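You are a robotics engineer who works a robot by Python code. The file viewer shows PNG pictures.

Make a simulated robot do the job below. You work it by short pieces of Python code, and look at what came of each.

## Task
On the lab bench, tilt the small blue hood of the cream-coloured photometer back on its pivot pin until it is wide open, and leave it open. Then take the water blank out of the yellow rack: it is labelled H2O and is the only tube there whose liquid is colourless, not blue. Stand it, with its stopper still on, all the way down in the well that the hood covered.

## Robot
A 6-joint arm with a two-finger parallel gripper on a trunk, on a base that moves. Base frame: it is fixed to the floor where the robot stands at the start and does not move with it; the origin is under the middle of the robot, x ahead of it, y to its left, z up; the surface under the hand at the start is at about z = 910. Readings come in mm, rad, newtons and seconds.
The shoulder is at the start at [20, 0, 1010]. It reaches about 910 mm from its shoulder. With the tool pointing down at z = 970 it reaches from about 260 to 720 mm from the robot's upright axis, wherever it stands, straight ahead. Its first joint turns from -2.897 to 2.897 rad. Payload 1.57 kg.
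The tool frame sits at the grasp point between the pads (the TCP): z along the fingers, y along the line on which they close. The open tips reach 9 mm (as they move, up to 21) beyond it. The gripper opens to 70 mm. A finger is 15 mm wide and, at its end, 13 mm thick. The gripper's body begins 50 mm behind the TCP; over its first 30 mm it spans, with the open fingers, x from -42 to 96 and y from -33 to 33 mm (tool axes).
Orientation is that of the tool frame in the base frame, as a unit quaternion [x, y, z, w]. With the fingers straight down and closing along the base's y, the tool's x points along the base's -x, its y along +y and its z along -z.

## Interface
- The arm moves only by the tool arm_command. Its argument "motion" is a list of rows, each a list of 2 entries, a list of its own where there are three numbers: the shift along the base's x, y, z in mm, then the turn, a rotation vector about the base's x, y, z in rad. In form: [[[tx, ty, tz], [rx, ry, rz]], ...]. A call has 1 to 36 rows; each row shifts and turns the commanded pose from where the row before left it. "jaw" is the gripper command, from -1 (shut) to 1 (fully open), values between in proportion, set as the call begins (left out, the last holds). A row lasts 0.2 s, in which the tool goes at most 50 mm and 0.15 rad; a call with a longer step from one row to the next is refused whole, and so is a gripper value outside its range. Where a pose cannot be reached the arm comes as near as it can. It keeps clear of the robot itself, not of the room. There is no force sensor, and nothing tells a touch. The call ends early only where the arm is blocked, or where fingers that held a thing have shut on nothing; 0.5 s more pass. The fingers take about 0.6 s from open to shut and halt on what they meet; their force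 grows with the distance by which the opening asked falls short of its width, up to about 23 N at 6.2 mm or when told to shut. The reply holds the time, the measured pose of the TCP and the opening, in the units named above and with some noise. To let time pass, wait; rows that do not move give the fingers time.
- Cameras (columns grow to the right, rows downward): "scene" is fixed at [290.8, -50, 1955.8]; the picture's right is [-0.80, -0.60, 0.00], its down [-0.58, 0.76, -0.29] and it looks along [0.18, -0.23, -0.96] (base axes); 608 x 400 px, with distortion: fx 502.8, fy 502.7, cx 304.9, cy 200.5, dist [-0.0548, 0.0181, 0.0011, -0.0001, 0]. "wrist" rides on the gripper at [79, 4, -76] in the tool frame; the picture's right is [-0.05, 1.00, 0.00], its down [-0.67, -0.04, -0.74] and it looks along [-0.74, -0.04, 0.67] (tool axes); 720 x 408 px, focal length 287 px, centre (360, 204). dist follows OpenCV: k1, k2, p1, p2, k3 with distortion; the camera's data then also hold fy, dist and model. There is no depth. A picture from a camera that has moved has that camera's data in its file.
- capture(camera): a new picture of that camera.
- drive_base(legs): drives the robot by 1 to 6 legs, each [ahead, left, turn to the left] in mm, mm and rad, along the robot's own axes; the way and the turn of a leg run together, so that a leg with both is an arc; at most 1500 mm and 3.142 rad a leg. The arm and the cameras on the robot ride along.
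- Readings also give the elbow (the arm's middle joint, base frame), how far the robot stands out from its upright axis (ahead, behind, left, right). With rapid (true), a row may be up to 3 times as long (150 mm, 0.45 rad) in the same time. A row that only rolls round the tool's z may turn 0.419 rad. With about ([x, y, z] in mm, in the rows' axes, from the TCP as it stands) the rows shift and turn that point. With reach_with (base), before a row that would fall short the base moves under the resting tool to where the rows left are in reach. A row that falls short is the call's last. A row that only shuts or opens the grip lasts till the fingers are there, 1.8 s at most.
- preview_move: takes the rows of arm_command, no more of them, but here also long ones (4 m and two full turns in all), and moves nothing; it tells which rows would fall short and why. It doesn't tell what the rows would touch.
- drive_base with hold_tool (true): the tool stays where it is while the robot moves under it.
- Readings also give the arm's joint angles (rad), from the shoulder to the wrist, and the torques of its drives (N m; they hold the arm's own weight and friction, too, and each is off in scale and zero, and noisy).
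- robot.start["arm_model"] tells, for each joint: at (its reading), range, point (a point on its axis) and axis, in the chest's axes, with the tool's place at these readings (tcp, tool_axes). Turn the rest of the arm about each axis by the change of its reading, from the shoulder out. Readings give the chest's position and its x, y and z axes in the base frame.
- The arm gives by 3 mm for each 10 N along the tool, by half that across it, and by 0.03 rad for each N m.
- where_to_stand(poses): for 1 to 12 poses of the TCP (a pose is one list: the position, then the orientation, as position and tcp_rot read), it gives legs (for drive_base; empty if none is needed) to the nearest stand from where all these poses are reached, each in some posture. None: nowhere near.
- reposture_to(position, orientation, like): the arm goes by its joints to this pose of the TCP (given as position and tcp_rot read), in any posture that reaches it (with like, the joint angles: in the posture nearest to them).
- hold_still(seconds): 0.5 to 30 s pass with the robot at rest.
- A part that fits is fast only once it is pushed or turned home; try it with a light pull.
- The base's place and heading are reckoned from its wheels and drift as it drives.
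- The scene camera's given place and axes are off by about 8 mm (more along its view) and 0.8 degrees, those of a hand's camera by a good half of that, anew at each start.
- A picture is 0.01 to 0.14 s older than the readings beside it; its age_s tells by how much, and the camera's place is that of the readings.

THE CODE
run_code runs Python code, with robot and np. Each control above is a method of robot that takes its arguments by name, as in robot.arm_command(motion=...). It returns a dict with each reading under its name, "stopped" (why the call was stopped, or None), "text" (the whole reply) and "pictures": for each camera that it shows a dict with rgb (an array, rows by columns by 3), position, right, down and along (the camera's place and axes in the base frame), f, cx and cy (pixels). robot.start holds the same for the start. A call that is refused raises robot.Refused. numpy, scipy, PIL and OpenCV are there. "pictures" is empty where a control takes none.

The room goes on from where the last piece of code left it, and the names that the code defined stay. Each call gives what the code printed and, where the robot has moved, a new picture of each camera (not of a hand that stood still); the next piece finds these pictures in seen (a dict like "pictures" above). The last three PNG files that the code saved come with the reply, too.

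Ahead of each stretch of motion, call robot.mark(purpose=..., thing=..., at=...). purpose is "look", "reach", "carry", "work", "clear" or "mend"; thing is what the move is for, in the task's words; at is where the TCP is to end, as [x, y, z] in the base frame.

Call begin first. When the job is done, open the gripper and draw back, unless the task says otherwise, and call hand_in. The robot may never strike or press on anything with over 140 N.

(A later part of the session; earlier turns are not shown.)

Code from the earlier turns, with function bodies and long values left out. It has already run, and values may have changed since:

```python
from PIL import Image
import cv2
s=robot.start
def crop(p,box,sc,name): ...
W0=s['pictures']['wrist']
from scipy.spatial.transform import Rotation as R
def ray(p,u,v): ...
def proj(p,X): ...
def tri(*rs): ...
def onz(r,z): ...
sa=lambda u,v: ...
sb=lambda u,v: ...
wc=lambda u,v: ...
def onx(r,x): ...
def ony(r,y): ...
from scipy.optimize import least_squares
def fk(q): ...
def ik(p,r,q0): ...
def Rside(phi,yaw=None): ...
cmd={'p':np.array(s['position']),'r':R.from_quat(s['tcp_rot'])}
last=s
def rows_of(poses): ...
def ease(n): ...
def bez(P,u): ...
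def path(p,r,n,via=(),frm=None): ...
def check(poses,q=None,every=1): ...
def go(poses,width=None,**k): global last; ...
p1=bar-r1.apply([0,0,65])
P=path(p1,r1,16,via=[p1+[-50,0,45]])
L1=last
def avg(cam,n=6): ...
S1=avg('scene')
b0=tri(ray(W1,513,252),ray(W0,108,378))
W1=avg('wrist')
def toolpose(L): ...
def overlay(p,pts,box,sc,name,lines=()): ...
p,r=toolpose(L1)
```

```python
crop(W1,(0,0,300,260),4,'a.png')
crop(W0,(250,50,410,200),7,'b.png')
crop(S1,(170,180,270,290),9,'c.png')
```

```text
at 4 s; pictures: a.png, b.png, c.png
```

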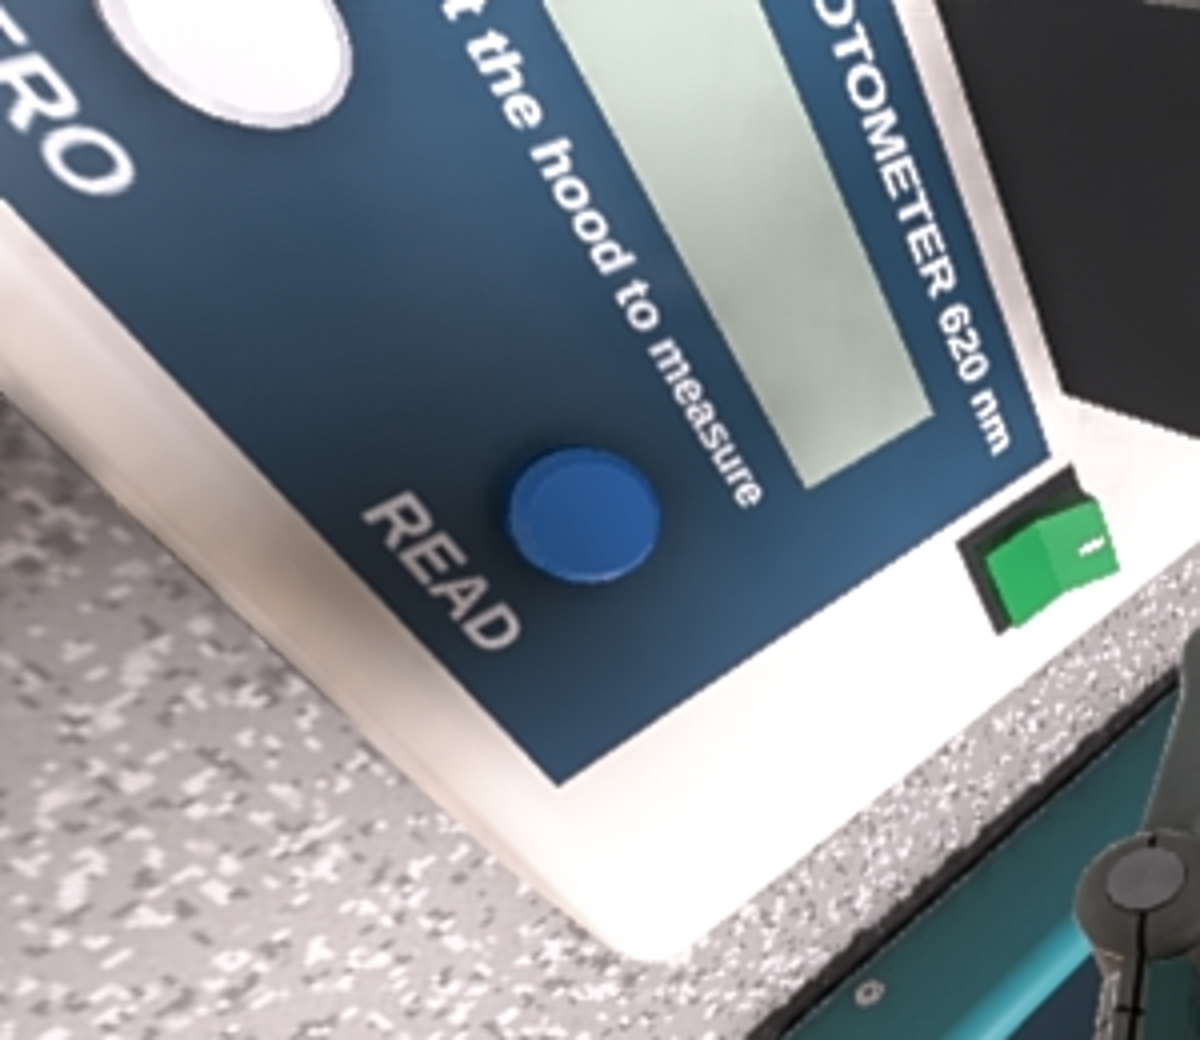

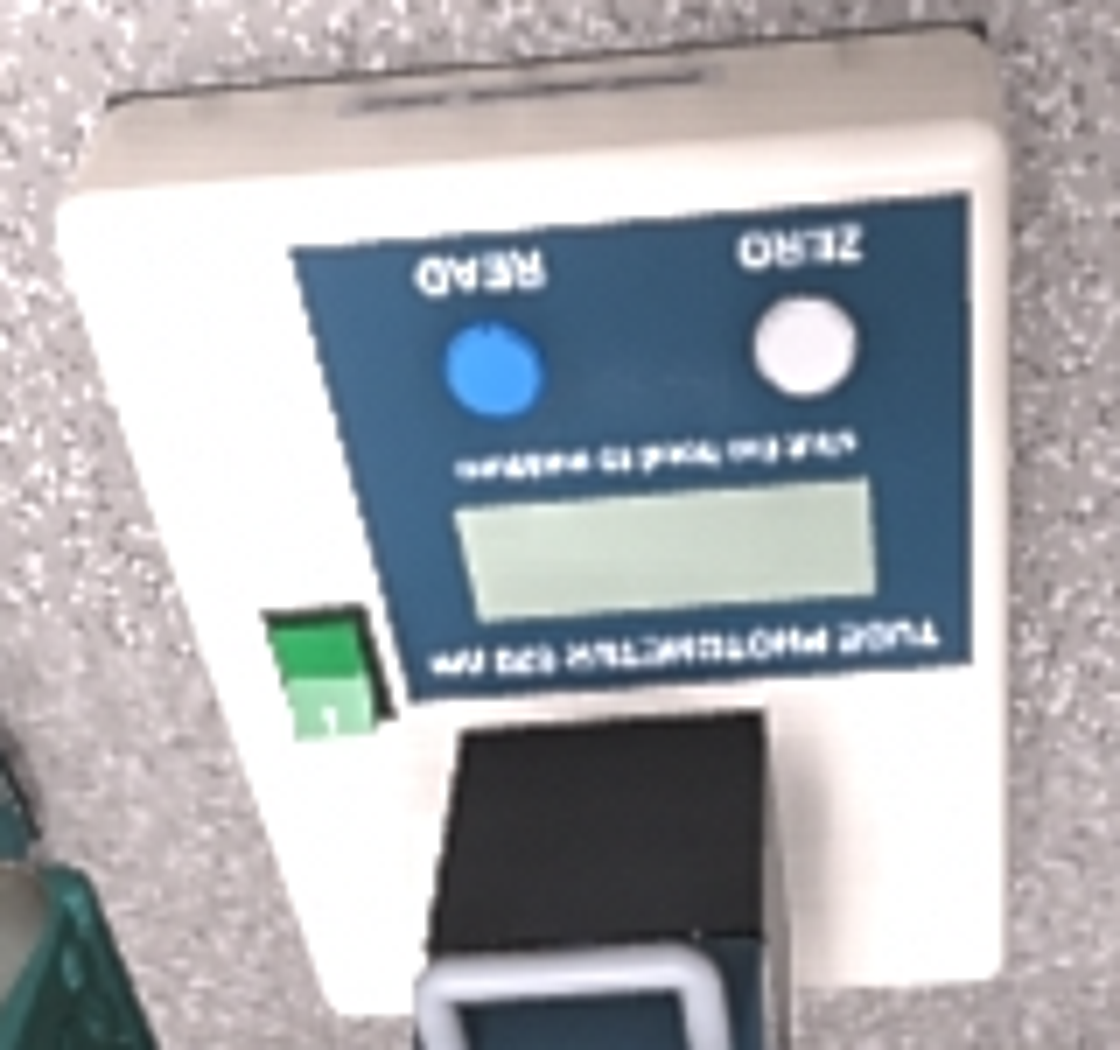

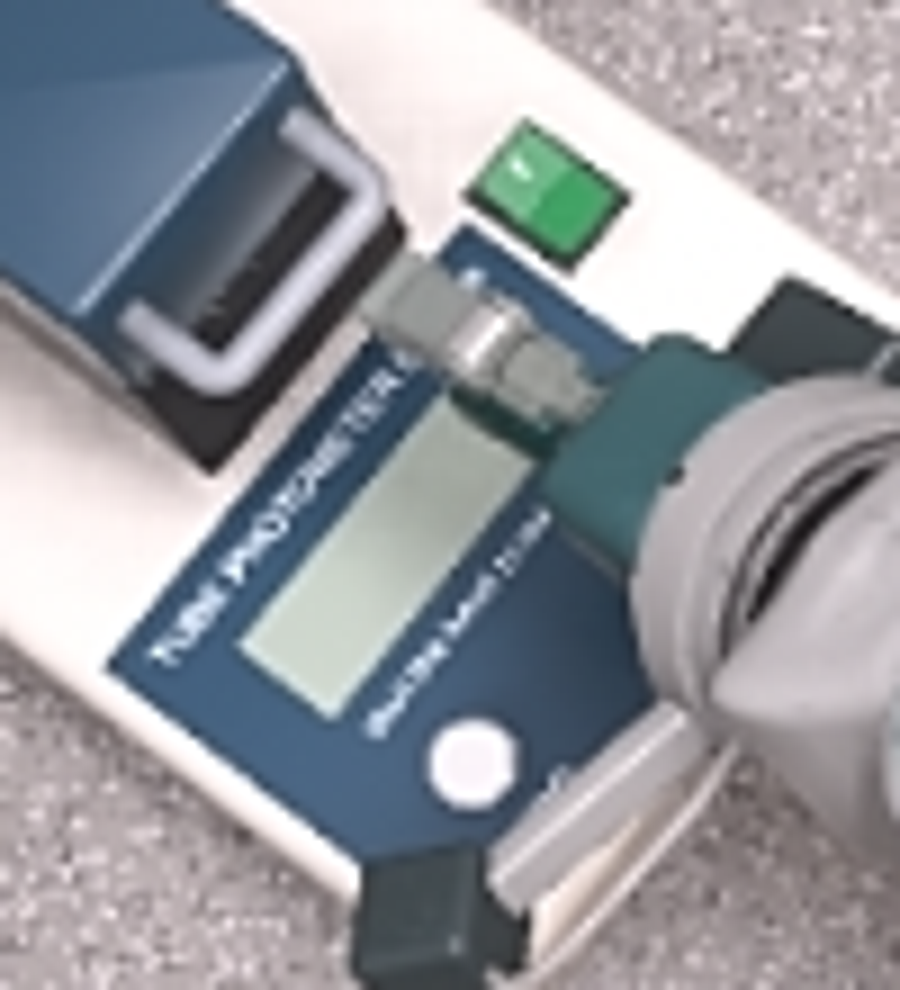

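```python
def px(x0,y0,sc): return lambda u,v:(x0+u/sc-.5,y0+v/sc-.5)
A=px(0,0,4);A2=px(240,0,5);B=px(250,50,7);B2=px(200,150,4.5);C=px(170,180,9);C2=px(130,140,6);F=px(270,130,8)
views={'S':S1,'W0':W0,'W1':W1}
obs={
'panel_fr':{'W1':A(558,787),'W0':B(289,247)},
'panel_br':{'W1':A(1052,457),'W0':B(410,702),'S':C(466,221)},
'panel_bl':{'W0':B(972,663),'S':C(103,668)},
'disp_fr':{'W1':A(808,490),'W0':B(454,511)},
'disp_br':{'W1':A(934,413),'W0':B(479,624)},
'disp_fl':{'W0':B(868,477),'S':C(333,720)},
'disp_bl':{'W0':B(877,594),'S':C(238,647)},
'read':{'W1':A(585,517),'W0':B(493,371)},
'zero':{'W0':B(805,347),'S':C(472,763)},
'sw':{'W1':A(1092,546),'W0':B(331,719),'S':C(520,168)},
'sw_fr':{'W1':A(999,635),'W0':B(260,610),'S':C(632,198)},
'sw_fl':{'W1':A(956,543),'W0':B(364,603),'S':C(572,273)},
'tower_r':{'W1':A(1062,392),'W0':B(461,731),'S':C(408,236)},
'tower_l':{'W0':B(765,710),'S':C(212,476)},
'ttop_r':{'W1':A2(492,608),'W0':B(426,957)},
'ttop_l':{'W1':A2(432,27),'W0':B(763,936)},
'top_fr':{'W1':A2(822,700),'W0':B2(484,287),'S':C(291,58)},
'top_fl':{'W1':A2(860,88),'W0':B2(716,274),'S':C(72,318)},
'top_br':{'W1':A2(1030,468),'W0':B2(523,415),'S':C2(272,156)},
'top_bl':{'W0':B2(731,406),'S':C2(123,327)},
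'h_root_r':{'W1':A2(700,612),'W0':B2(516,238),'S':C(293,122)},
'h_root_l':{'W1':A2(695,168),'W0':B2(682,228),'S':C(133,316)},
'h_c_r':{'W1':A2(592,712),'W0':B2(505,180),'S':C(378,190)},
'h_c_l':{'W1':A2(553,258),'W0':B2(674,169),'S':C(218,384)},
'bracket':{'W1':(513,252),'W0':(108,378)},
}
# pad corners in the tool frame (camera pose in tool frame)
p,r=toolpose(s)
WT=dict(W0);WT['position']=np.array([79.4,4.2,-76.4])
for k in('right','down','along'):WT[k]=(r.inv().apply(W0[k])+toolpose(L1)[1].inv().apply(W1[k]))/2
tips=[((7.5,-34.85,9),B2(278,108)),((-7.5,-34.85,9),B2(327,226)),((7.5,34.85,9),B2(1088,75)),((-7.5,34.85,9),B2(1063,203)),((7.5,-10,20),F(458,182)),((7.5,10,20),F(845,165))]
def fix(p,e):
    M=np.c_[p['right'],p['down'],p['along']];o=dict(p)
    o['position']=p['position']+M@e[:3];M2=M@R.from_rotvec(e[3:6]).as_matrix()
    o['right'],o['down'],o['along']=M2.T;return o
def bundle(verbose=True):
    global eS,eW,PT,eV
    names=list(obs);wv=[k for k in views if k[0]=='W']
    X0=[tri(*[ray(views[k],*uv) for k,uv in obs[n].items()])[0] for n in names]
    def un(x):
        return x[:6],x[6:12],dict(zip(wv,x[12:12+6*len(wv)].reshape(-1,6))),x[12+6*len(wv):].reshape(-1,3)
    def f(x):
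        a,b,ev,X=un(x)
        V={k:(fix(fix(v,b),ev[k]) if k[0]=='W' else fix(v,a)) for k,v in views.items()}
        o=[a[:3]/7,a[3:]/.01,b[:3]/3,b[3:]/.006]+[np.r_[e[:3]/.5,e[3:]/.002] for e in ev.values()]
        for k in V:
            ii=[i for i,n in enumerate(names) if k in obs[n]]
            if ii:o.append(((proj(V[k],X[ii])-[obs[names[i]][k] for i in ii])/(.35 if k[0]=='S' else .6)).ravel())
        o.append(((proj(fix(WT,b),[t[0] for t in tips])-[t[1] for t in tips])/1.).ravel())
        return np.concatenate(o)
    so=least_squares(f,np.r_[np.zeros(12+6*len(wv)),np.ravel(X0)],loss='soft_l1',x_scale='jac')
    eS,eW,eV,X=un(so.x);PT=dict(zip(names,X))
    print('cost',so.cost,len(so.fun),'S',eS[:3],np.degrees(eS[3:]),'W',eW[:3],np.degrees(eW[3:]),'max',np.abs(so.fun).max())
    if verbose:
        for n in names:print(n,PT[n])
bundle()
```

```text
cost 12.807269661805169 160 S [ 0.2  6.1 12.8] [ 0.2 -0.3 -0.8] W [ 3.4 -2.8 -0.1] [-0.2 -0.1 -0. ] max 1.8279806851922615
panel_fr [ 500.1 -176.9  970.7]
panel_br [ 604.2 -174.1  971.4]
panel_bl [600.2 -48.3 971. ]
disp_fr [ 556.5 -155.8  971. ]
disp_br [ 583.8 -155.1  970.7]
disp_fl [552.7 -70.6 971.7]
disp_bl [578.9 -69.7 974.4]
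read [ 524.7 -142.3  973.3]
zero [521.7 -82.  976.1]
sw [ 599.9 -189.5  981.1]
sw_fr [ 578.2 -201.4  971.4]
sw_fl [ 578.2 -179.5  970. ]
tower_r [ 612.  -163.8  970.9]
tower_l [609.6 -94.9 972.4]
ttop_r [ 612.4 -163.9 1042.2]
ttop_l [ 609.2  -94.8 1045.3]
top_fr [ 614.3 -162.8 1092.2]
top_fl [ 612.9  -96.1 1091.5]
top_br [ 679.4 -161.5 1093. ]
top_bl [ 677.6  -93.9 1092.9]
h_root_r [ 612.  -154.5 1075.6]
h_root_l [ 610.2 -104.2 1075.7]
h_c_r [ 588.3 -154.6 1075.1]
h_c_l [ 587.3 -105.1 1074.4]
bracket [ 903.6 -568.3 1223.3]
at 4 s; pictures: none, as the robot has not moved
```

```python
YAW=np.radians(1.7)
bar=np.array([586.7,-129.8,1075.])
r2=Rside(33);p2=bar-r2.apply([0,0,9.5])
robot.mark(purpose='reach',thing='handle of the blue hood',at=p2.tolist())
go(path(p2,r2,6),width=17)
go([(p2,r2)]*2,width=5)
```

```text
t: 5.8
position: [578.2, -129.0, 1079.8]
tcp_rot: [0.614, 0.631, 0.34, 0.331]
grip_width: 16.8
joint angles: [0.325, 0.183, 0.0, 1.991, 1.559, 0.29, -0.187]
joint torques: [-0.49, -16.87, 0.07, -9.04, 0.41, 0.2, -0.06]
elbow: [118.5, -29.5, 1359.1]
joints allow a turn about the tool's z of: [3.142, -2.793]
robot x, y, heading: [-3.7, 1.7, -0.003]
stands out: [608.0, 325.0, 300.0, 285.0]
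chest position: [0.5, 0.7, 1008.3]
chest axes: [[1.0, 0.0, -0.0011], [0.0, 1.0, -0.0002], [0.0011, 0.0002, 1.0]]
err [-0.5  1.  -0.4] [-0.   0.4 -0.1]
t: 6.6
position: [578.2, -131.1, 1081.2]
tcp_rot: [0.613, 0.63, 0.341, 0.333]
grip_width: 7.7
joint angles: [0.326, 0.182, 0.0, 1.993, 1.578, 0.293, -0.204]
joint torques: [-1.08, -15.18, 0.65, -7.99, 0.04, 0.37, 0.04]
elbow: [118.5, -29.5, 1359.1]
joints allow a turn about the tool's z of: [3.142, -2.793]
robot x, y, heading: [-3.6, 1.7, -0.003]
stands out: [605.0, 325.0, 300.0, 285.0]
chest position: [0.5, 0.6, 1008.3]
chest axes: [[1.0, 0.0, -0.001], [0.0, 1.0, -0.0001], [0.001, 0.0001, 1.0]]
err [-0.5 -1.1  1. ] [-0.1  0.1 -0.2]
at 7 s; pictures: scene, wrist
```

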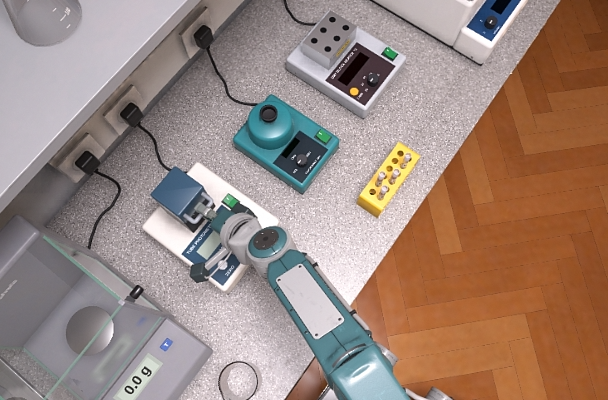

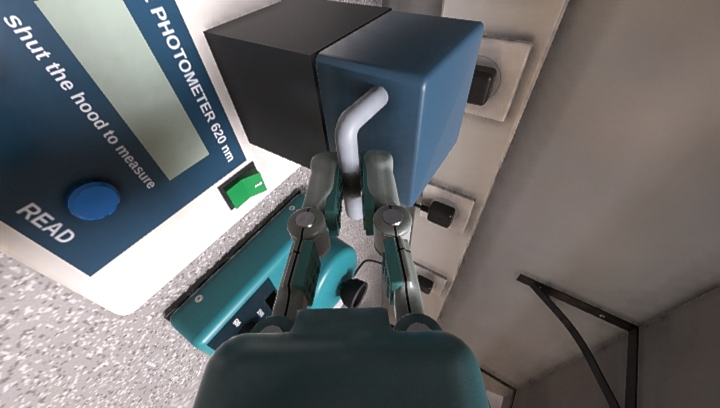

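```python
W2=avg('wrist',8);L2=last
W2f=fix(W2,eW)
overlay(W2f,list(PT.values()),(190,0,500,240),4,'a.png')
crop(W2,(340,0,500,60),9,'b.png')
```

```text
at 7 s; pictures: a.png, b.png
```

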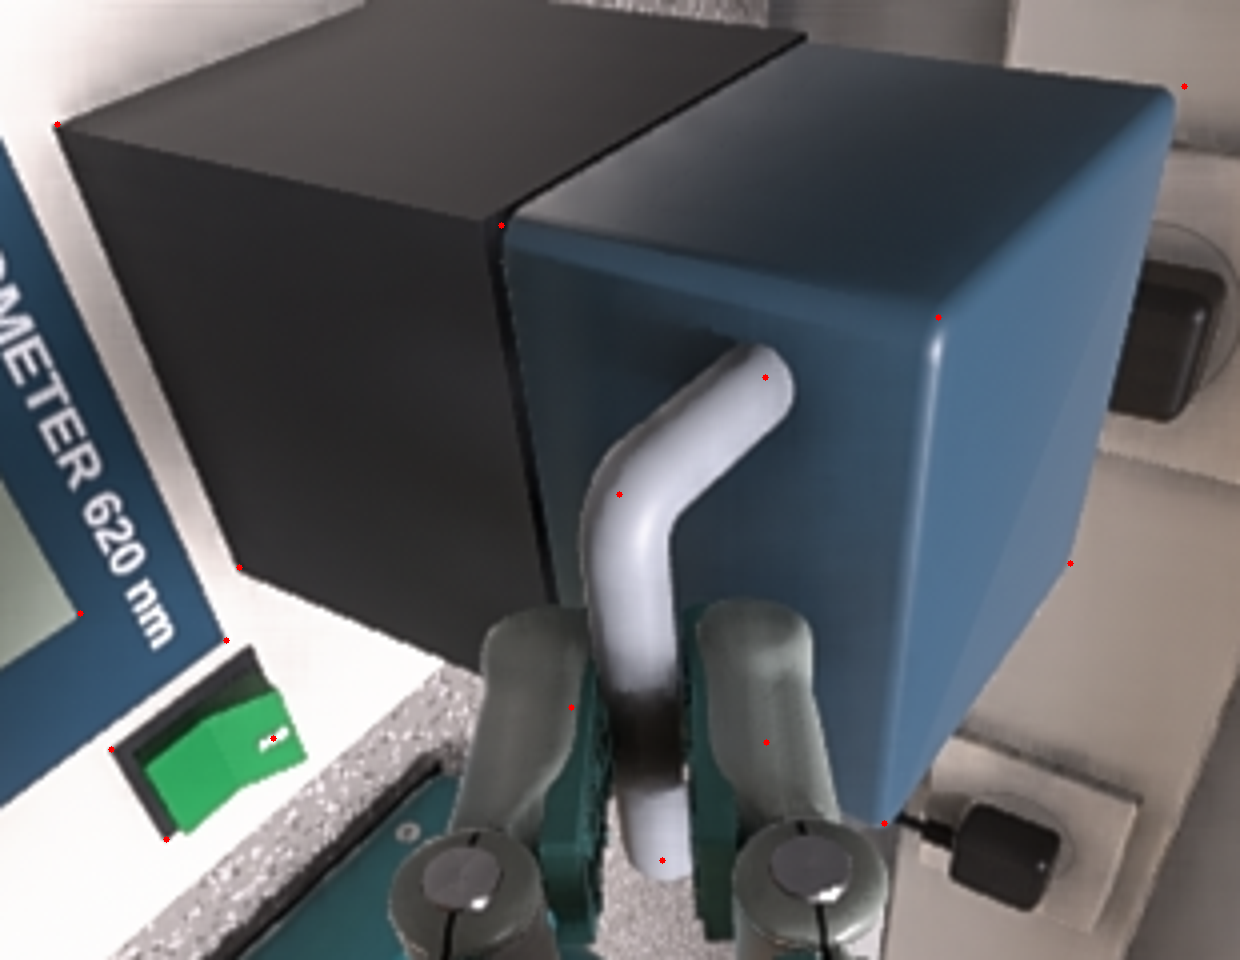

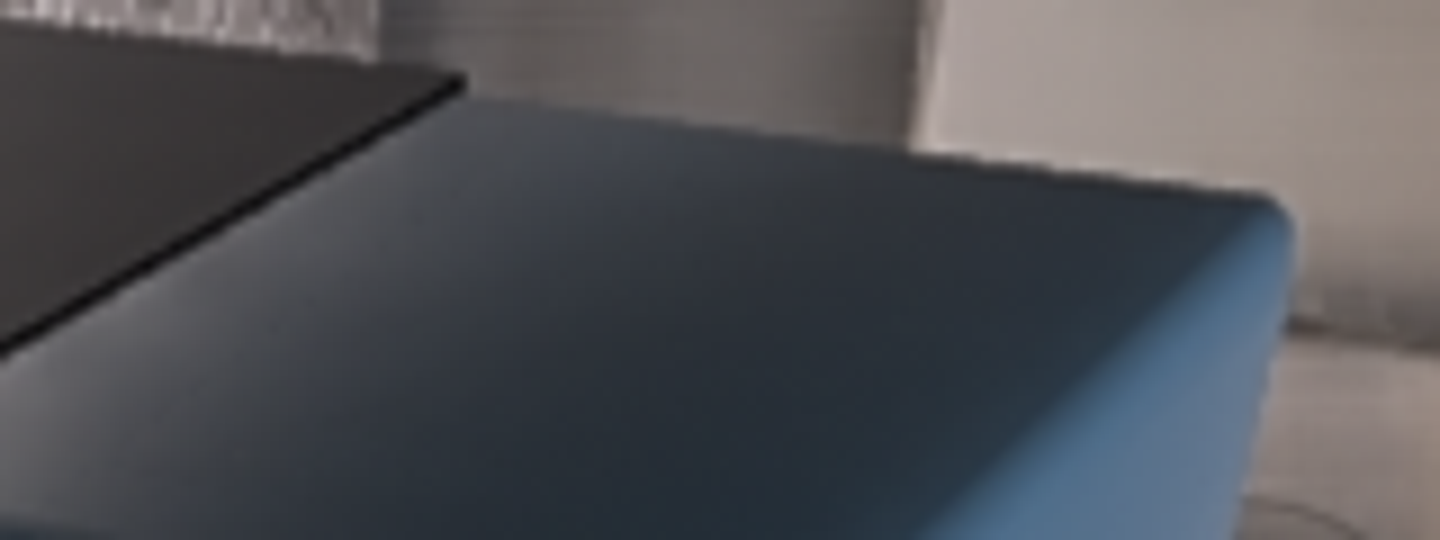

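```python
D=px(190,0,4)
views['W2']=W2
for n,uv in {'tower_l':(55,126),'tower_r':(239,571),'panel_br':(227,643),'disp_br':(80,615),'sw':(272,740),'sw_fl':(110,750),'sw_fr':(168,842),'top_fr':(884,826),'top_br':(1068,563),'top_fl':(938,317)}.items():obs[n]['W2']=D(*uv)
obs['bracket']['W2']=(519,277)
bundle(False)
W2f=fix(fix(W2,eW),eV['W2'])
ex=np.array([np.cos(YAW),np.sin(YAW),0]);ey=np.array([-np.sin(YAW),np.cos(YAW),0]);ez=np.array([0,0,1.])
def onplane(r,p0,n):
    o,d=r;return o+d*((p0-o)@n)/(d@n)
print(PT['tower_l'],PT['tower_r'])
for uv in[(485,221),(805,31),(808,43),(1172,87)]:print(onplane(ray(W2f,*D(*uv)),PT['tower_l'],ey))
piv=bar+ex*95+ez*(1043-1075)
def arc(th0,th1,ph0,ph1,n,piv,b0):
    out=[]
    for u in ease(n):
        b=piv+R.from_rotvec(ey*np.radians((th1-th0)*u)).apply(b0-piv);r=Rside(ph0+(ph1-ph0)*u)
        out.append((b-r.apply([0,0,9.5]),r))
    return out
check(arc(0,110,33,66,12,piv,bar))
P=arc(0,30,33,40,7,piv,bar)
robot.mark(purpose='work',thing='blue hood of the photometer',at=P[-1][0].tolist())
go(P)
```

```text
cost 14.127381006876337 188 S [-0.1  5.6 13. ] [ 0.1 -0.3 -0.8] W [ 3.4 -2.8 -0.1] [-0.2 -0.1 -0. ] max 1.8574577615528476
[609.4 -94.9 972.5] [ 611.5 -163.6  971.6]
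[ 609.6  -94.9 1042.8]
[ 677.5  -92.9 1042.6]
[ 673.1  -93.  1045.4]
[ 673.7  -93.  1092.6]
[ 581.7 -129.9 1087.9] [ 18.4  10.9   0.  112.   79.2  16.8  -0.4] wrist [ 424.1 -134.6 1195.9]
[ 587.5 -129.8 1099.3] [ 18.   11.   -0.  108.8  62.5  17.8  16.6] wrist [ 434.  -134.3 1213. ]
[ 596.9 -129.5 1112.7] [ 17.4  11.9  -0.  104.1  45.5  20.7  34.1] wrist [ 449.  -133.9 1233.6]
[ 610.2 -129.1 1126.2] [16.5 13.7  0.  98.  32.2 25.7 47.9] wrist [ 469.2 -133.3 1255.1]
[ 627.3 -128.6 1138. ] [15.6 16.7 -0.  90.7 23.  32.  57.5] wrist [ 494.4 -132.5 1275.2]
[ 647.2 -128.  1146.4] [14.7 20.7 -0.  82.3 16.9 39.  64.1] wrist [ 523.2 -131.6 1291.7]
[ 668.4 -127.4 1150.6] [13.8 25.6  0.  73.1 12.8 46.2 68.6] wrist [ 553.8 -130.7 1303.4]
[ 689.1 -126.8 1150.4] [13.  31.1  0.  63.4 10.  53.4 71.6] wrist [ 583.9 -129.8 1309.9]
[ 707.5 -126.2 1146.6] [12.3 36.9 -0.  53.5  8.  60.3 73.8] wrist [ 611.3 -129.  1311.7]
[ 722.6 -125.8 1140.8] [11.8 42.7  0.  43.7  6.7 66.9 75.3] wrist [ 634.4 -128.3 1310.3]
[ 733.6 -125.4 1134.7] [11.5 48.3  0.  34.1  5.8 72.9 76.3] wrist [ 651.7 -127.8 1307.3]
[ 740.3 -125.2 1130. ] [11.2 53.2  0.  25.4  5.3 78.1 77. ] wrist [ 662.6 -127.5 1304.6]
t: 8.5
position: [607.0, -130.0, 1126.3]
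tcp_rot: [0.633, 0.648, 0.302, 0.296]
grip_width: 7.7
joint angles: [0.295, 0.215, 0.0, 1.758, 0.667, 0.398, 0.733]
joint torques: [-2.4, -15.28, 0.19, -9.5, 0.34, -0.51, 0.01]
elbow: [130.3, -33.0, 1355.0]
joints allow a turn about the tool's z of: [2.269, -3.665]
robot x, y, heading: [-3.7, 1.7, -0.003]
stands out: [633.0, 325.0, 300.0, 285.0]
chest position: [0.2, 0.5, 1008.3]
chest axes: [[1.0, 0.0, -0.0008], [0.0, 1.0, 0.0], [0.0008, 0.0, 1.0]]
err [-1.1 -0.8  2. ] [-0.1 -0.  -0.4]
at 8 s; pictures: scene, wrist
```

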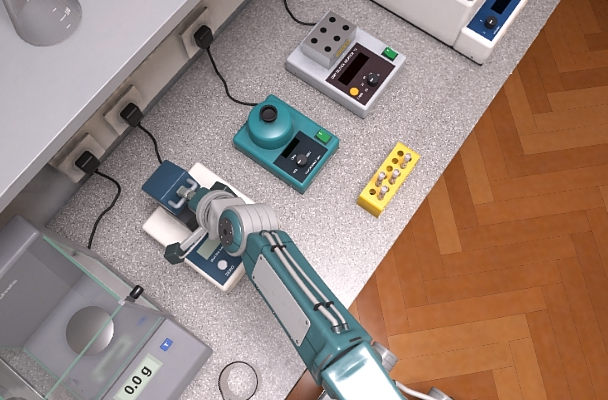

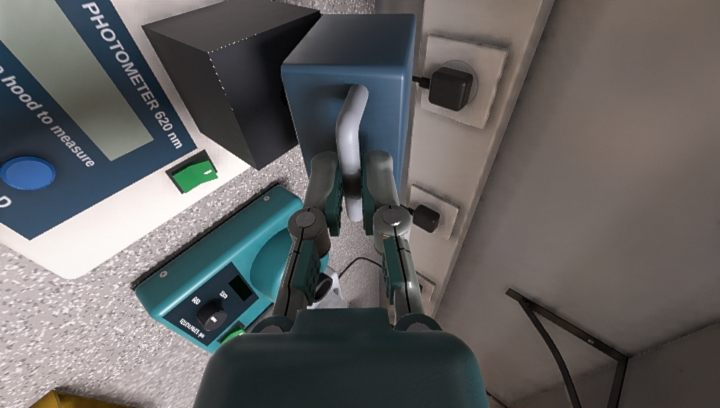

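```python
W3=avg('wrist',8);L3=last
def bright(p,g=.6):
    o=dict(p);o['rgb']=(255*(p['rgb']/255.)**g).astype(np.uint8);return o
W3f=fix(W3,eW)
def rot(X,th,piv):return piv+R.from_rotvec(ey*np.radians(th)).apply(X-piv)
hood=['top_fr','top_fl','top_br','top_bl','h_root_r','h_root_l','h_c_r','h_c_l']
overlay(bright(W3f),[rot(v,30,piv) if k in hood else v for k,v in PT.items()],(130,0,440,240),4,'a.png')
crop(bright(W3),(270,0,430,120),8,'b.png')
crop(bright(W2),(300,0,500,130),7,'c.png')
```

```text
at 8 s; pictures: a.png, b.png, c.png
```

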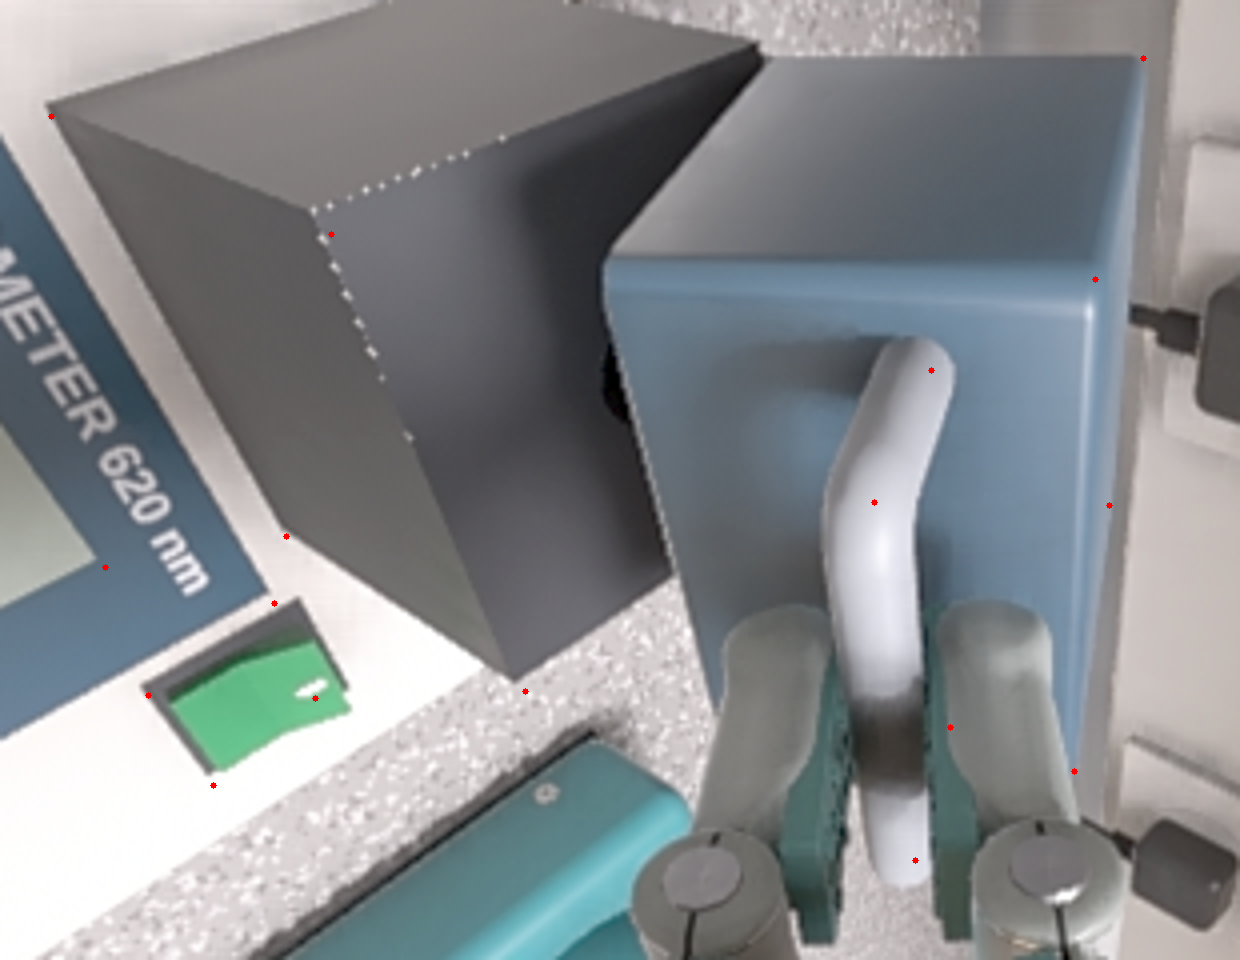

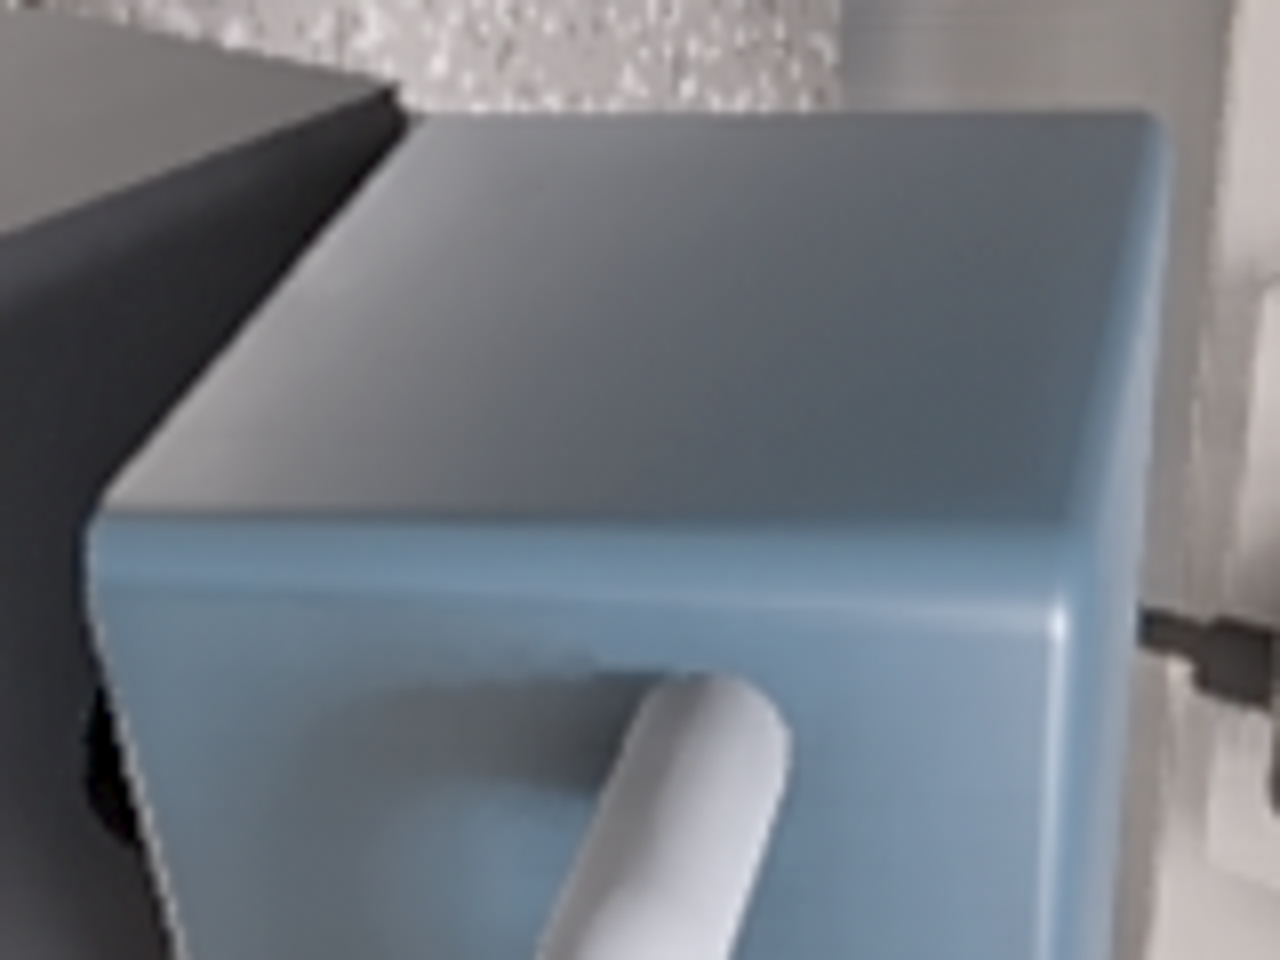

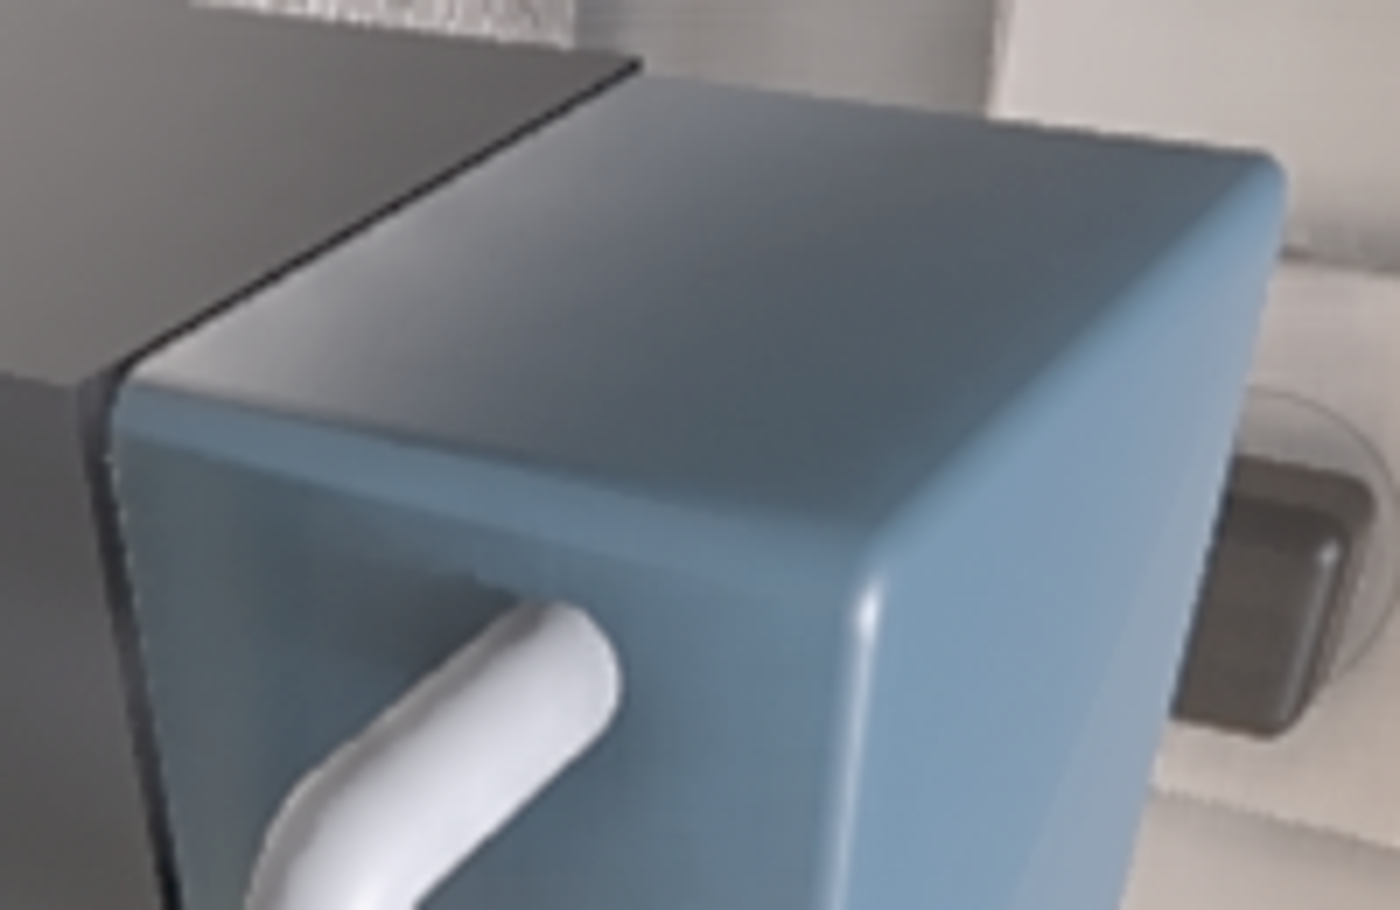

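```python
S3=avg('scene')
def shift(a,b,box):
    g=lambda p:cv2.cvtColor(p['rgb'],cv2.COLOR_RGB2GRAY).astype(np.float32)[box[1]:box[3],box[0]:box[2]]
    return np.round(cv2.findTransformECC(g(a),g(b),np.eye(2,3,dtype=np.float32),cv2.MOTION_TRANSLATION,(3,100,1e-6),None,1)[1][:,2],2).tolist()
print(shift(S1,S3,(138,218,154,238)),shift(S1,S3,(190,158,210,172)),shift(S1,S3,(200,254,228,272)),shift(S1,S3,(240,100,330,190)))
E=px(130,0,4)
views['W3']=W3
obs['ttop_l']={'W2':D(485,221)};obs['ttop_bl']={'W2':D(805,31)}
for n,uv in {'tower_l':(46,104),'tower_r':(283,529),'panel_br':(269,594),'disp_br':(97,558),'sw':(312,689),'sw_fl':(140,686),'sw_fr':(210,777),'ttop_l':(312,211),'ttop_r':(512,682),'ttop_bl':(760,41)}.items():obs[n]['W3']=E(*uv)
obs['bracket']['W3']=(507,291)
bundle(False);print({k:(v[:3],np.degrees(v[3:])) for k,v in eV.items()})
V=lambda k:fix(fix(views[k],eW),eV[k])
print([(k,PT[k]) for k in('ttop_l','ttop_r','ttop_bl')])
G2=px(300,0,7);G3=px(270,0,8)
pl=PT['ttop_l']-ey*.5
a=[onplane(ray(V('W2'),*G2(*uv)),pl,ey) for uv in[(640,73),(1275,158),(127,378),(880,545)]]+[onplane(ray(V('W2'),*G2(565,660)),PT['h_root_l'],ey)]
b=[onplane(ray(V('W3'),*G3(*uv)),pl,ey) for uv in[(415,115),(1158,118),(98,513),(1082,545)]]+[onplane(ray(V('W3'),*G3(718,730)),PT['h_root_l'],ey)]
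def fitpiv(a,b):
    a=np.array(a);b=np.array(b);za=a[:,0]+1j*a[:,2];zb=b[:,0]+1j*b[:,2]
    w=np.sum((zb-zb.mean())*np.conj(za-za.mean()));w/=abs(w);t=zb.mean()-w*za.mean()
    print('angle',-np.degrees(np.angle(w)),'pivot',t/(1-w),'res',np.abs(zb-w*za-t))
print(np.array(a),np.array(b));fitpiv(a,b);hood0=a
```

```text
[0.0, 0.019999999552965164] [0.009999999776482582, 0.009999999776482582] [0.07000000029802322, -0.019999999552965164] [-0.0, -0.0]
cost 18.60735421266624 216 S [-0.   6.6 11.8] [ 0.2 -0.3 -0.8] W [ 3.3 -2.7 -0.1] [-0.2 -0.  -0.1] max 1.9614803140661745
{'W0': (array([-0.1,  0.1, -0. ]), array([-0., -0.,  0.])), 'W1': (array([-0.1, -0.2, -0. ]), array([ 0. , -0.1, -0. ])), 'W2': (array([-0.2, -0.3, -0. ]), array([ 0., -0.,  0.])), 'W3': (array([ 0.2,  0.8, -0. ]), array([-0.1,  0.1, -0. ]))}
[('ttop_l', array([ 608.9,  -94.1, 1043.2])), ('ttop_r', array([ 610.9, -162.6, 1042.8])), ('ttop_bl', array([ 678.7,  -92.8, 1041.5]))]
[[ 673.9  -92.7 1044.3]
 [ 673.   -92.7 1092.1]
 [ 611.9  -94.6 1044.3]
 [ 611.7  -94.6 1092.1]
 [ 610.5 -103.9 1075. ]] [[ 673.3  -92.7 1048.5]
 [ 696.2  -92.1 1091.8]
 [ 620.2  -94.3 1079.4]
 [ 643.2  -93.6 1121.9]
 [ 634.6 -103.2 1106.9]]
angle 29.60473137918657 pivot (682.9826515785824+1046.8640807897245j) res [0.8 0.8 0.5 0.5 0.8]
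at 8 s; pictures: none, as the robot has not moved
```

```python
piv=bar+ex*96.8+ez*(1046-1075)
P=arc(30,95,40,58,12,piv,rot(bar,30,piv))
robot.mark(purpose='work',thing='blue hood of the photometer',at=P[-1][0].tolist())
go(P)
W4=avg('wrist',8);L4=last
overlay(bright(fix(W4,eW)),[rot(v,95,piv) if k in hood else v for k,v in PT.items()],(100,0,440,280),3.5,'a.png');
```

```text
t: 11.3
position: [712.9, -126.1, 1152.1]
tcp_rot: [0.67, 0.689, 0.197, 0.192]
grip_width: 7.7
joint angles: [0.216, 0.639, 0.0, 0.934, 0.15, 1.028, 1.285]
joint torques: [-1.2, -19.66, 0.34, -7.79, 0.18, -1.02, 0.01]
elbow: [263.3, -54.1, 1278.5]
joints allow a turn about the tool's z of: [1.745, -4.189]
robot x, y, heading: [-3.8, 1.7, -0.003]
stands out: [738.0, 325.0, 301.0, 285.0]
chest position: [0.4, 1.0, 1008.3]
chest axes: [[1.0, -0.0001, -0.001], [0.0001, 1.0, -0.0005], [0.001, 0.0005, 1.0]]
err [-2.8 -0.1  4.1] [-0.   0.1 -0.1]
at 11 s; pictures: scene, wrist, a.png
```

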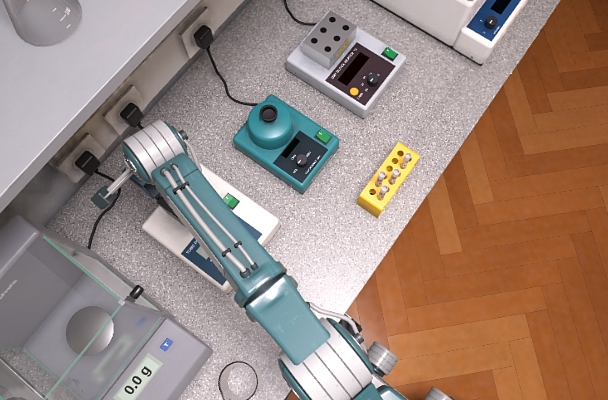

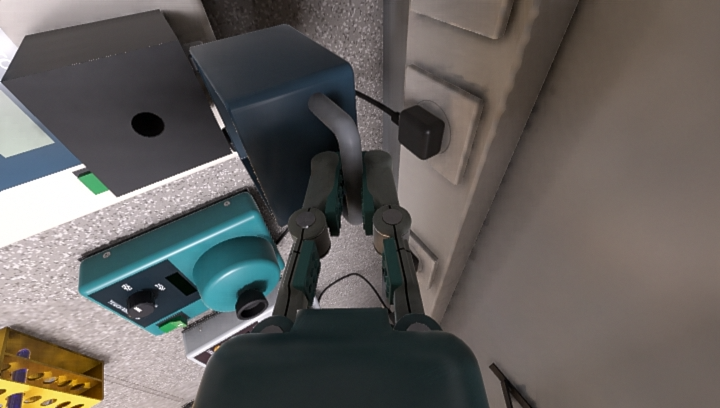

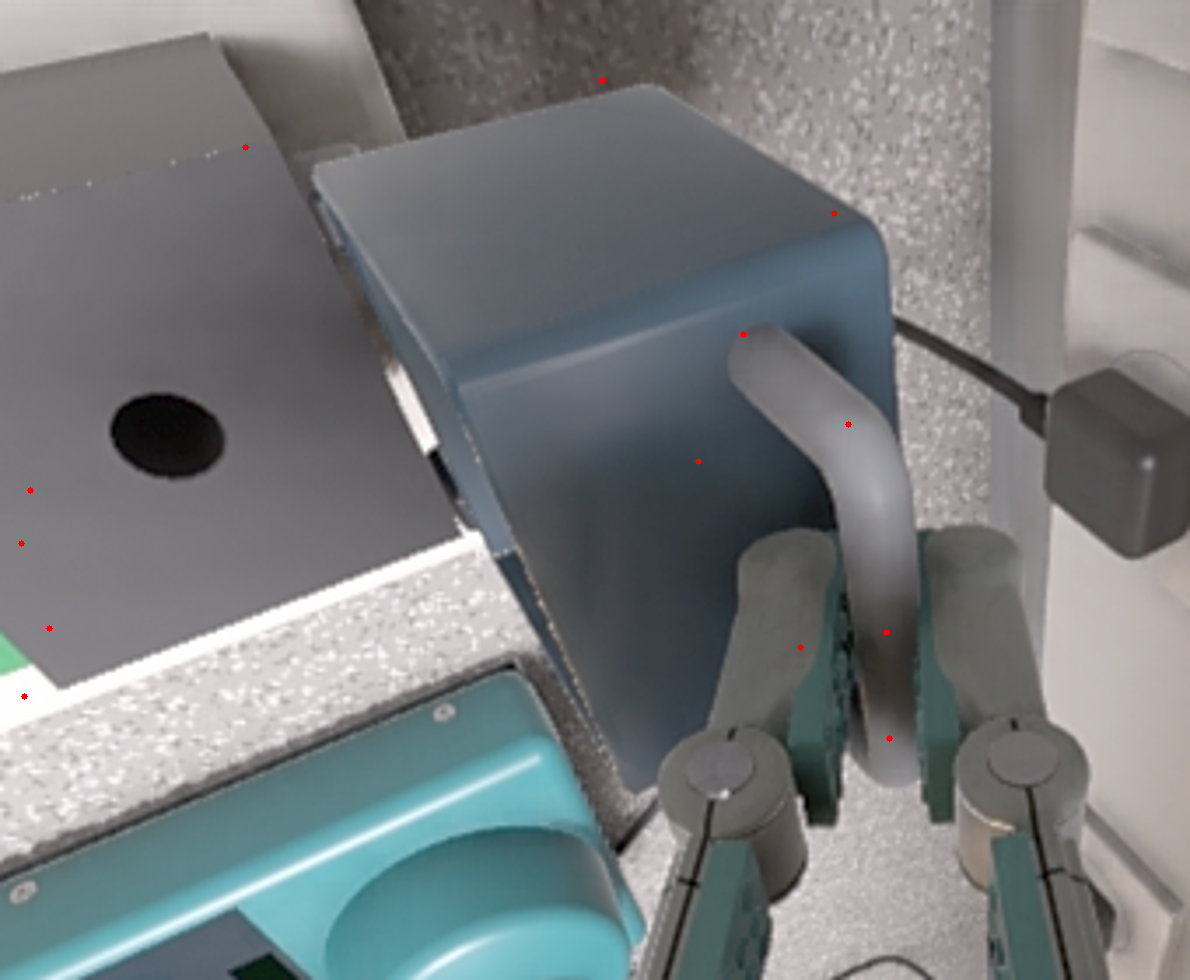

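```python
S4=avg('scene')
print(shift(S1,S4,(138,218,154,238)),shift(S1,S4,(224,192,244,212)))
crop(bright(W4),(0,0,260,210),5,'a.png')
crop(bright(W4,.8),(0,318,120,408),9,'b.png')
H=px(100,0,3.5)
W4f=fix(W4,eW)
b=[onplane(ray(W4f,*H(*uv)),pl,ey) for uv in[(316,167),(655,83),(447,358),(862,222)]]+[onplane(ray(W4f,*H(760,355)),PT['h_root_l'],ey)]
print(np.array(b));fitpiv(hood0,b)
print(onz(ray(W4f,*H(167,435)),1042.7),onz(ray(W4f,*H(272,141)),1042.7),onz(ray(W4f,*H(58,689)),1042.7),onz(ray(W4f,*H(462,536)),1042.7))
```

```text
[-0.17000000178813934, 0.03999999910593033] [-0.46000000834465027, -0.38999998569488525]
[[ 685.6  -92.4 1057.6]
 [ 733.6  -90.9 1056.9]
 [ 686.7  -92.3 1119.7]
 [ 733.2  -91.  1118.5]
 [ 717.8 -100.8 1121.2]]
angle 91.00693853740741 pivot (686.1946877019079+1045.2166395033266j) res [0.1 0.8 0.3 1.2 0.9]
[ 650.7 -127.6 1042.7] [ 682.3  -92.5 1042.7] [ 615.3 -163.5 1042.7] [ 684.1 -161.  1042.7]
at 11 s; pictures: a.png, b.png
```

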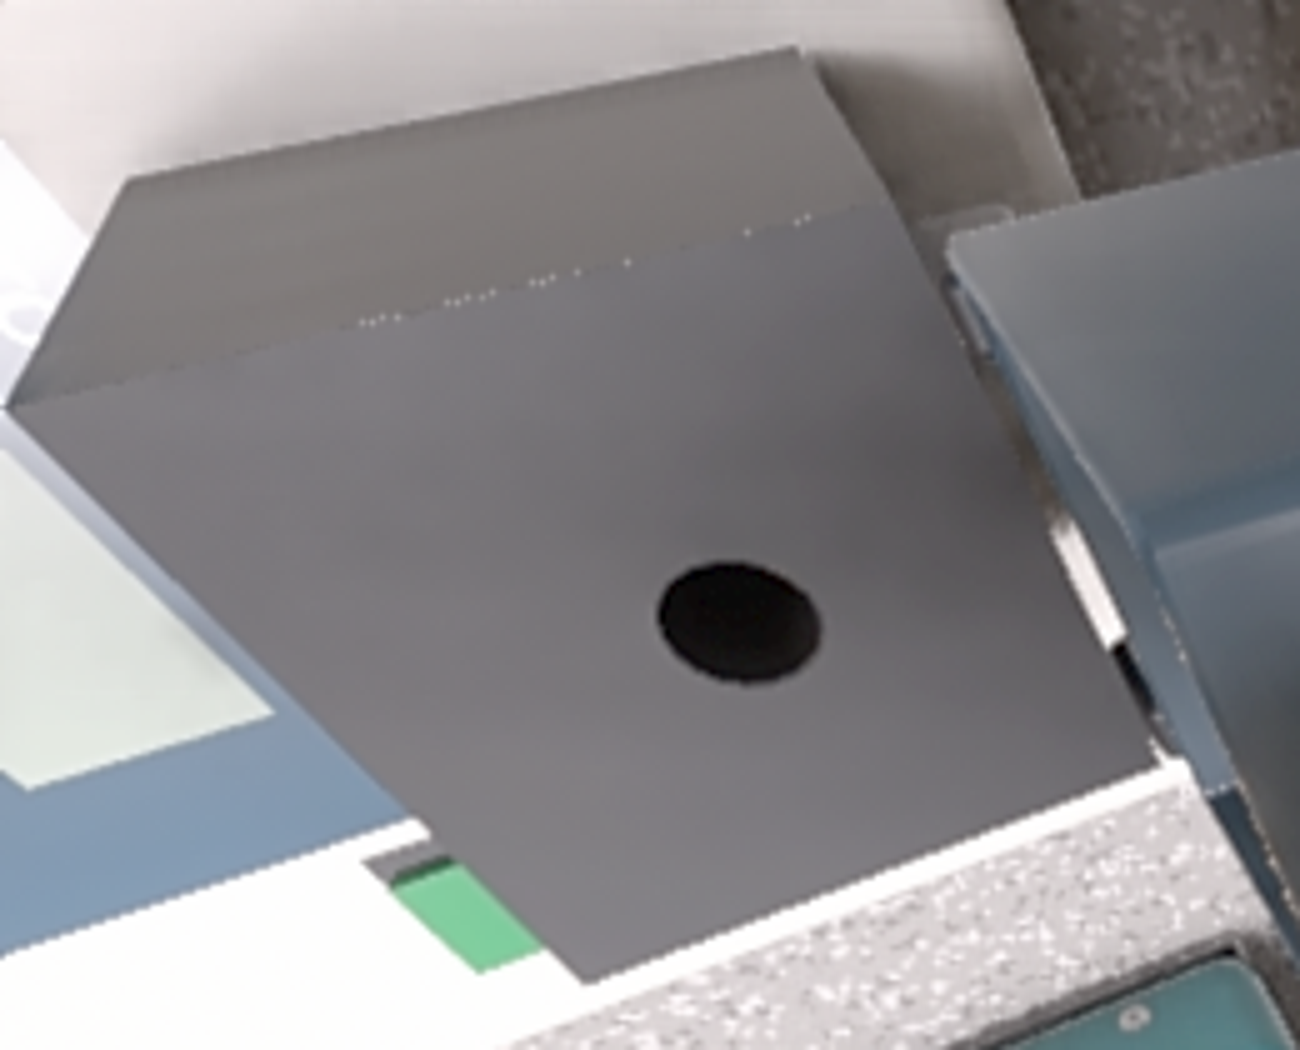

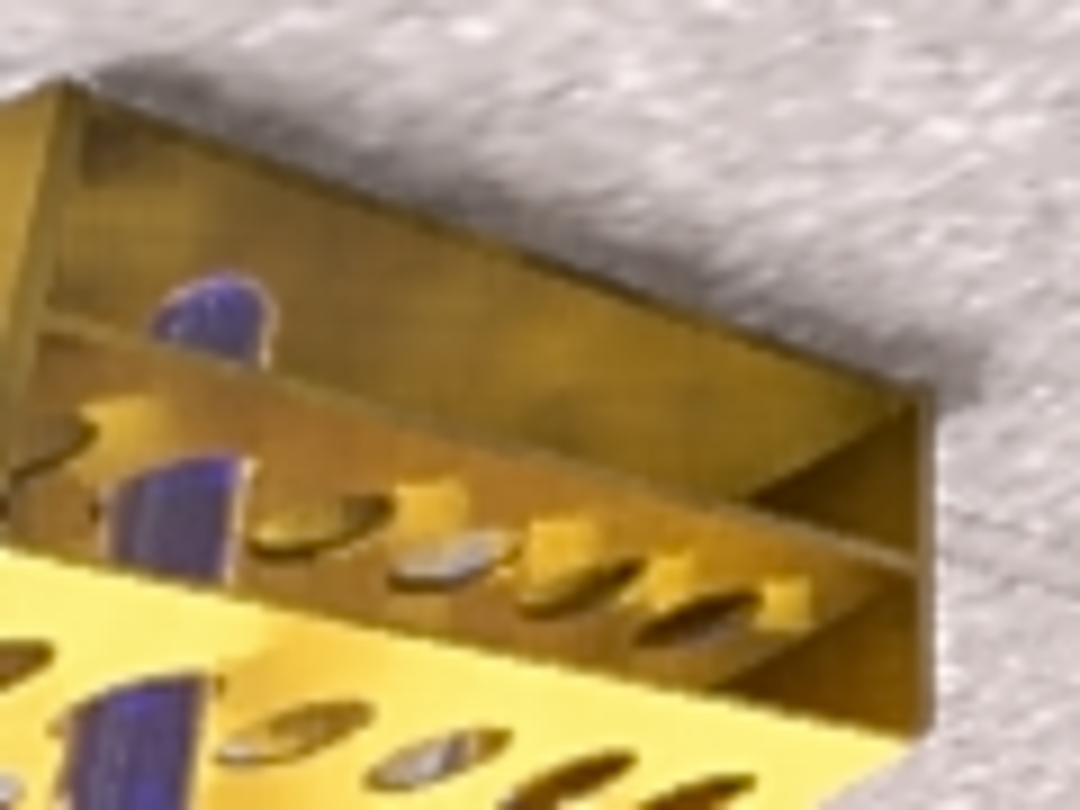

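```python
def reads(n=8):
    rs=[robot.capture(camera='scene') for _ in range(n)]
    o={k:np.mean([r[k] for r in rs],0) for k in('position','tcp_rot','joint angles','joint torques','grip_width')}
    print('pos',o['position'],'err',o['position']-cmd['p'],'tq',np.round(o['joint torques'],2).tolist(),'w',round(o['grip_width'],1));return o
try: M4=reads()
except Exception as e: print(repr(e))
J=px(0,0,5)
o4={'tower_l':J(128,178),'ttop_l':J(5,408),'ttop_r':J(584,986),'ttop_bl':J(890,201),'disp_br':J(276,712),'disp_fr':J(27,790),'sw_fl':J(358,860)}
def pnp(W,o):
    f=lambda e:np.r_[(proj(fix(W,e),[PT[k] for k in o])-list(o.values())).ravel()/.6,e[:3]/5,e[3:]/.02]
    so=least_squares(f,np.zeros(6));W2_=fix(W,so.x)
    M=np.c_[W['right'],W['down'],W['along']]
    print('pnp',M@so.x[:3],np.degrees(M@so.x[3:]),so.fun);return W2_
print(proj(W4f,[PT[k] for k in o4])-list(o4.values()),proj(W4f,PT['bracket']))
W4t=pnp(W4f,o4)
b=[onplane(ray(W4t,*H(*uv)),pl,ey) for uv in[(316,167),(655,83),(447,358),(862,222)]]+[onplane(ray(W4t,*H(760,355)),PT['h_root_l'],ey)]
fitpiv(hood0,b)
print('mixer screw',tri(ray(V('W1'),*A(868,993)),ray(V('W2'),*D(407,831)),ray(V('W3'),*E(545,793))),tri(ray(V('W1'),*A(868,993)),ray(V('W2'),*D(407,831)),ray(V('W3'),*E(545,793)),ray(W4f,*H(22,890))))
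d=np.abs(S4['rgb'].astype(int)-S3['rgb']).clip(0,63)*4
crop(d.astype(np.uint8),(120,140,300,310),5,'a.png')
crop(S4,(120,140,300,310),5,'b.png')
crop(bright(W4),(470,340,550,408),8,'c.png')
```

```text
KeyError('position')
[[ -6.2   0.9]
 [-15.9   2.3]
 [ -9.9   1.6]
 [ -8.1   1.8]
 [ -4.4   0.1]
 [ -4.2  -0.3]
 [ -2.1   0.1]] [[490.  366.6]]
pnp [-10.    0.9   2.3] [-0.1 -1.8  0.1] [-0.8  1.3 -0.8  0.7 -1.7 -2.   2.   0.  -0.6 -0.3 -0.1 -0.   2.3 -0.1
 -1.5  1.  -1.1  0.1  1.1  1.1]
angle 89.36427787039163 pivot (684.3881831176358+1047.2707898523834j) res [0.6 1.7 0.7 0.7 1.6]
mixer screw (array([ 492.6,   -0. , 1201.6]), [29.1, 27.6, 45.8]) (array([ 572. , -190.7, 1033.9]), [67.6, 22.8, 38.5, 20.3])
at 11 s; pictures: a.png, b.png, c.png
```

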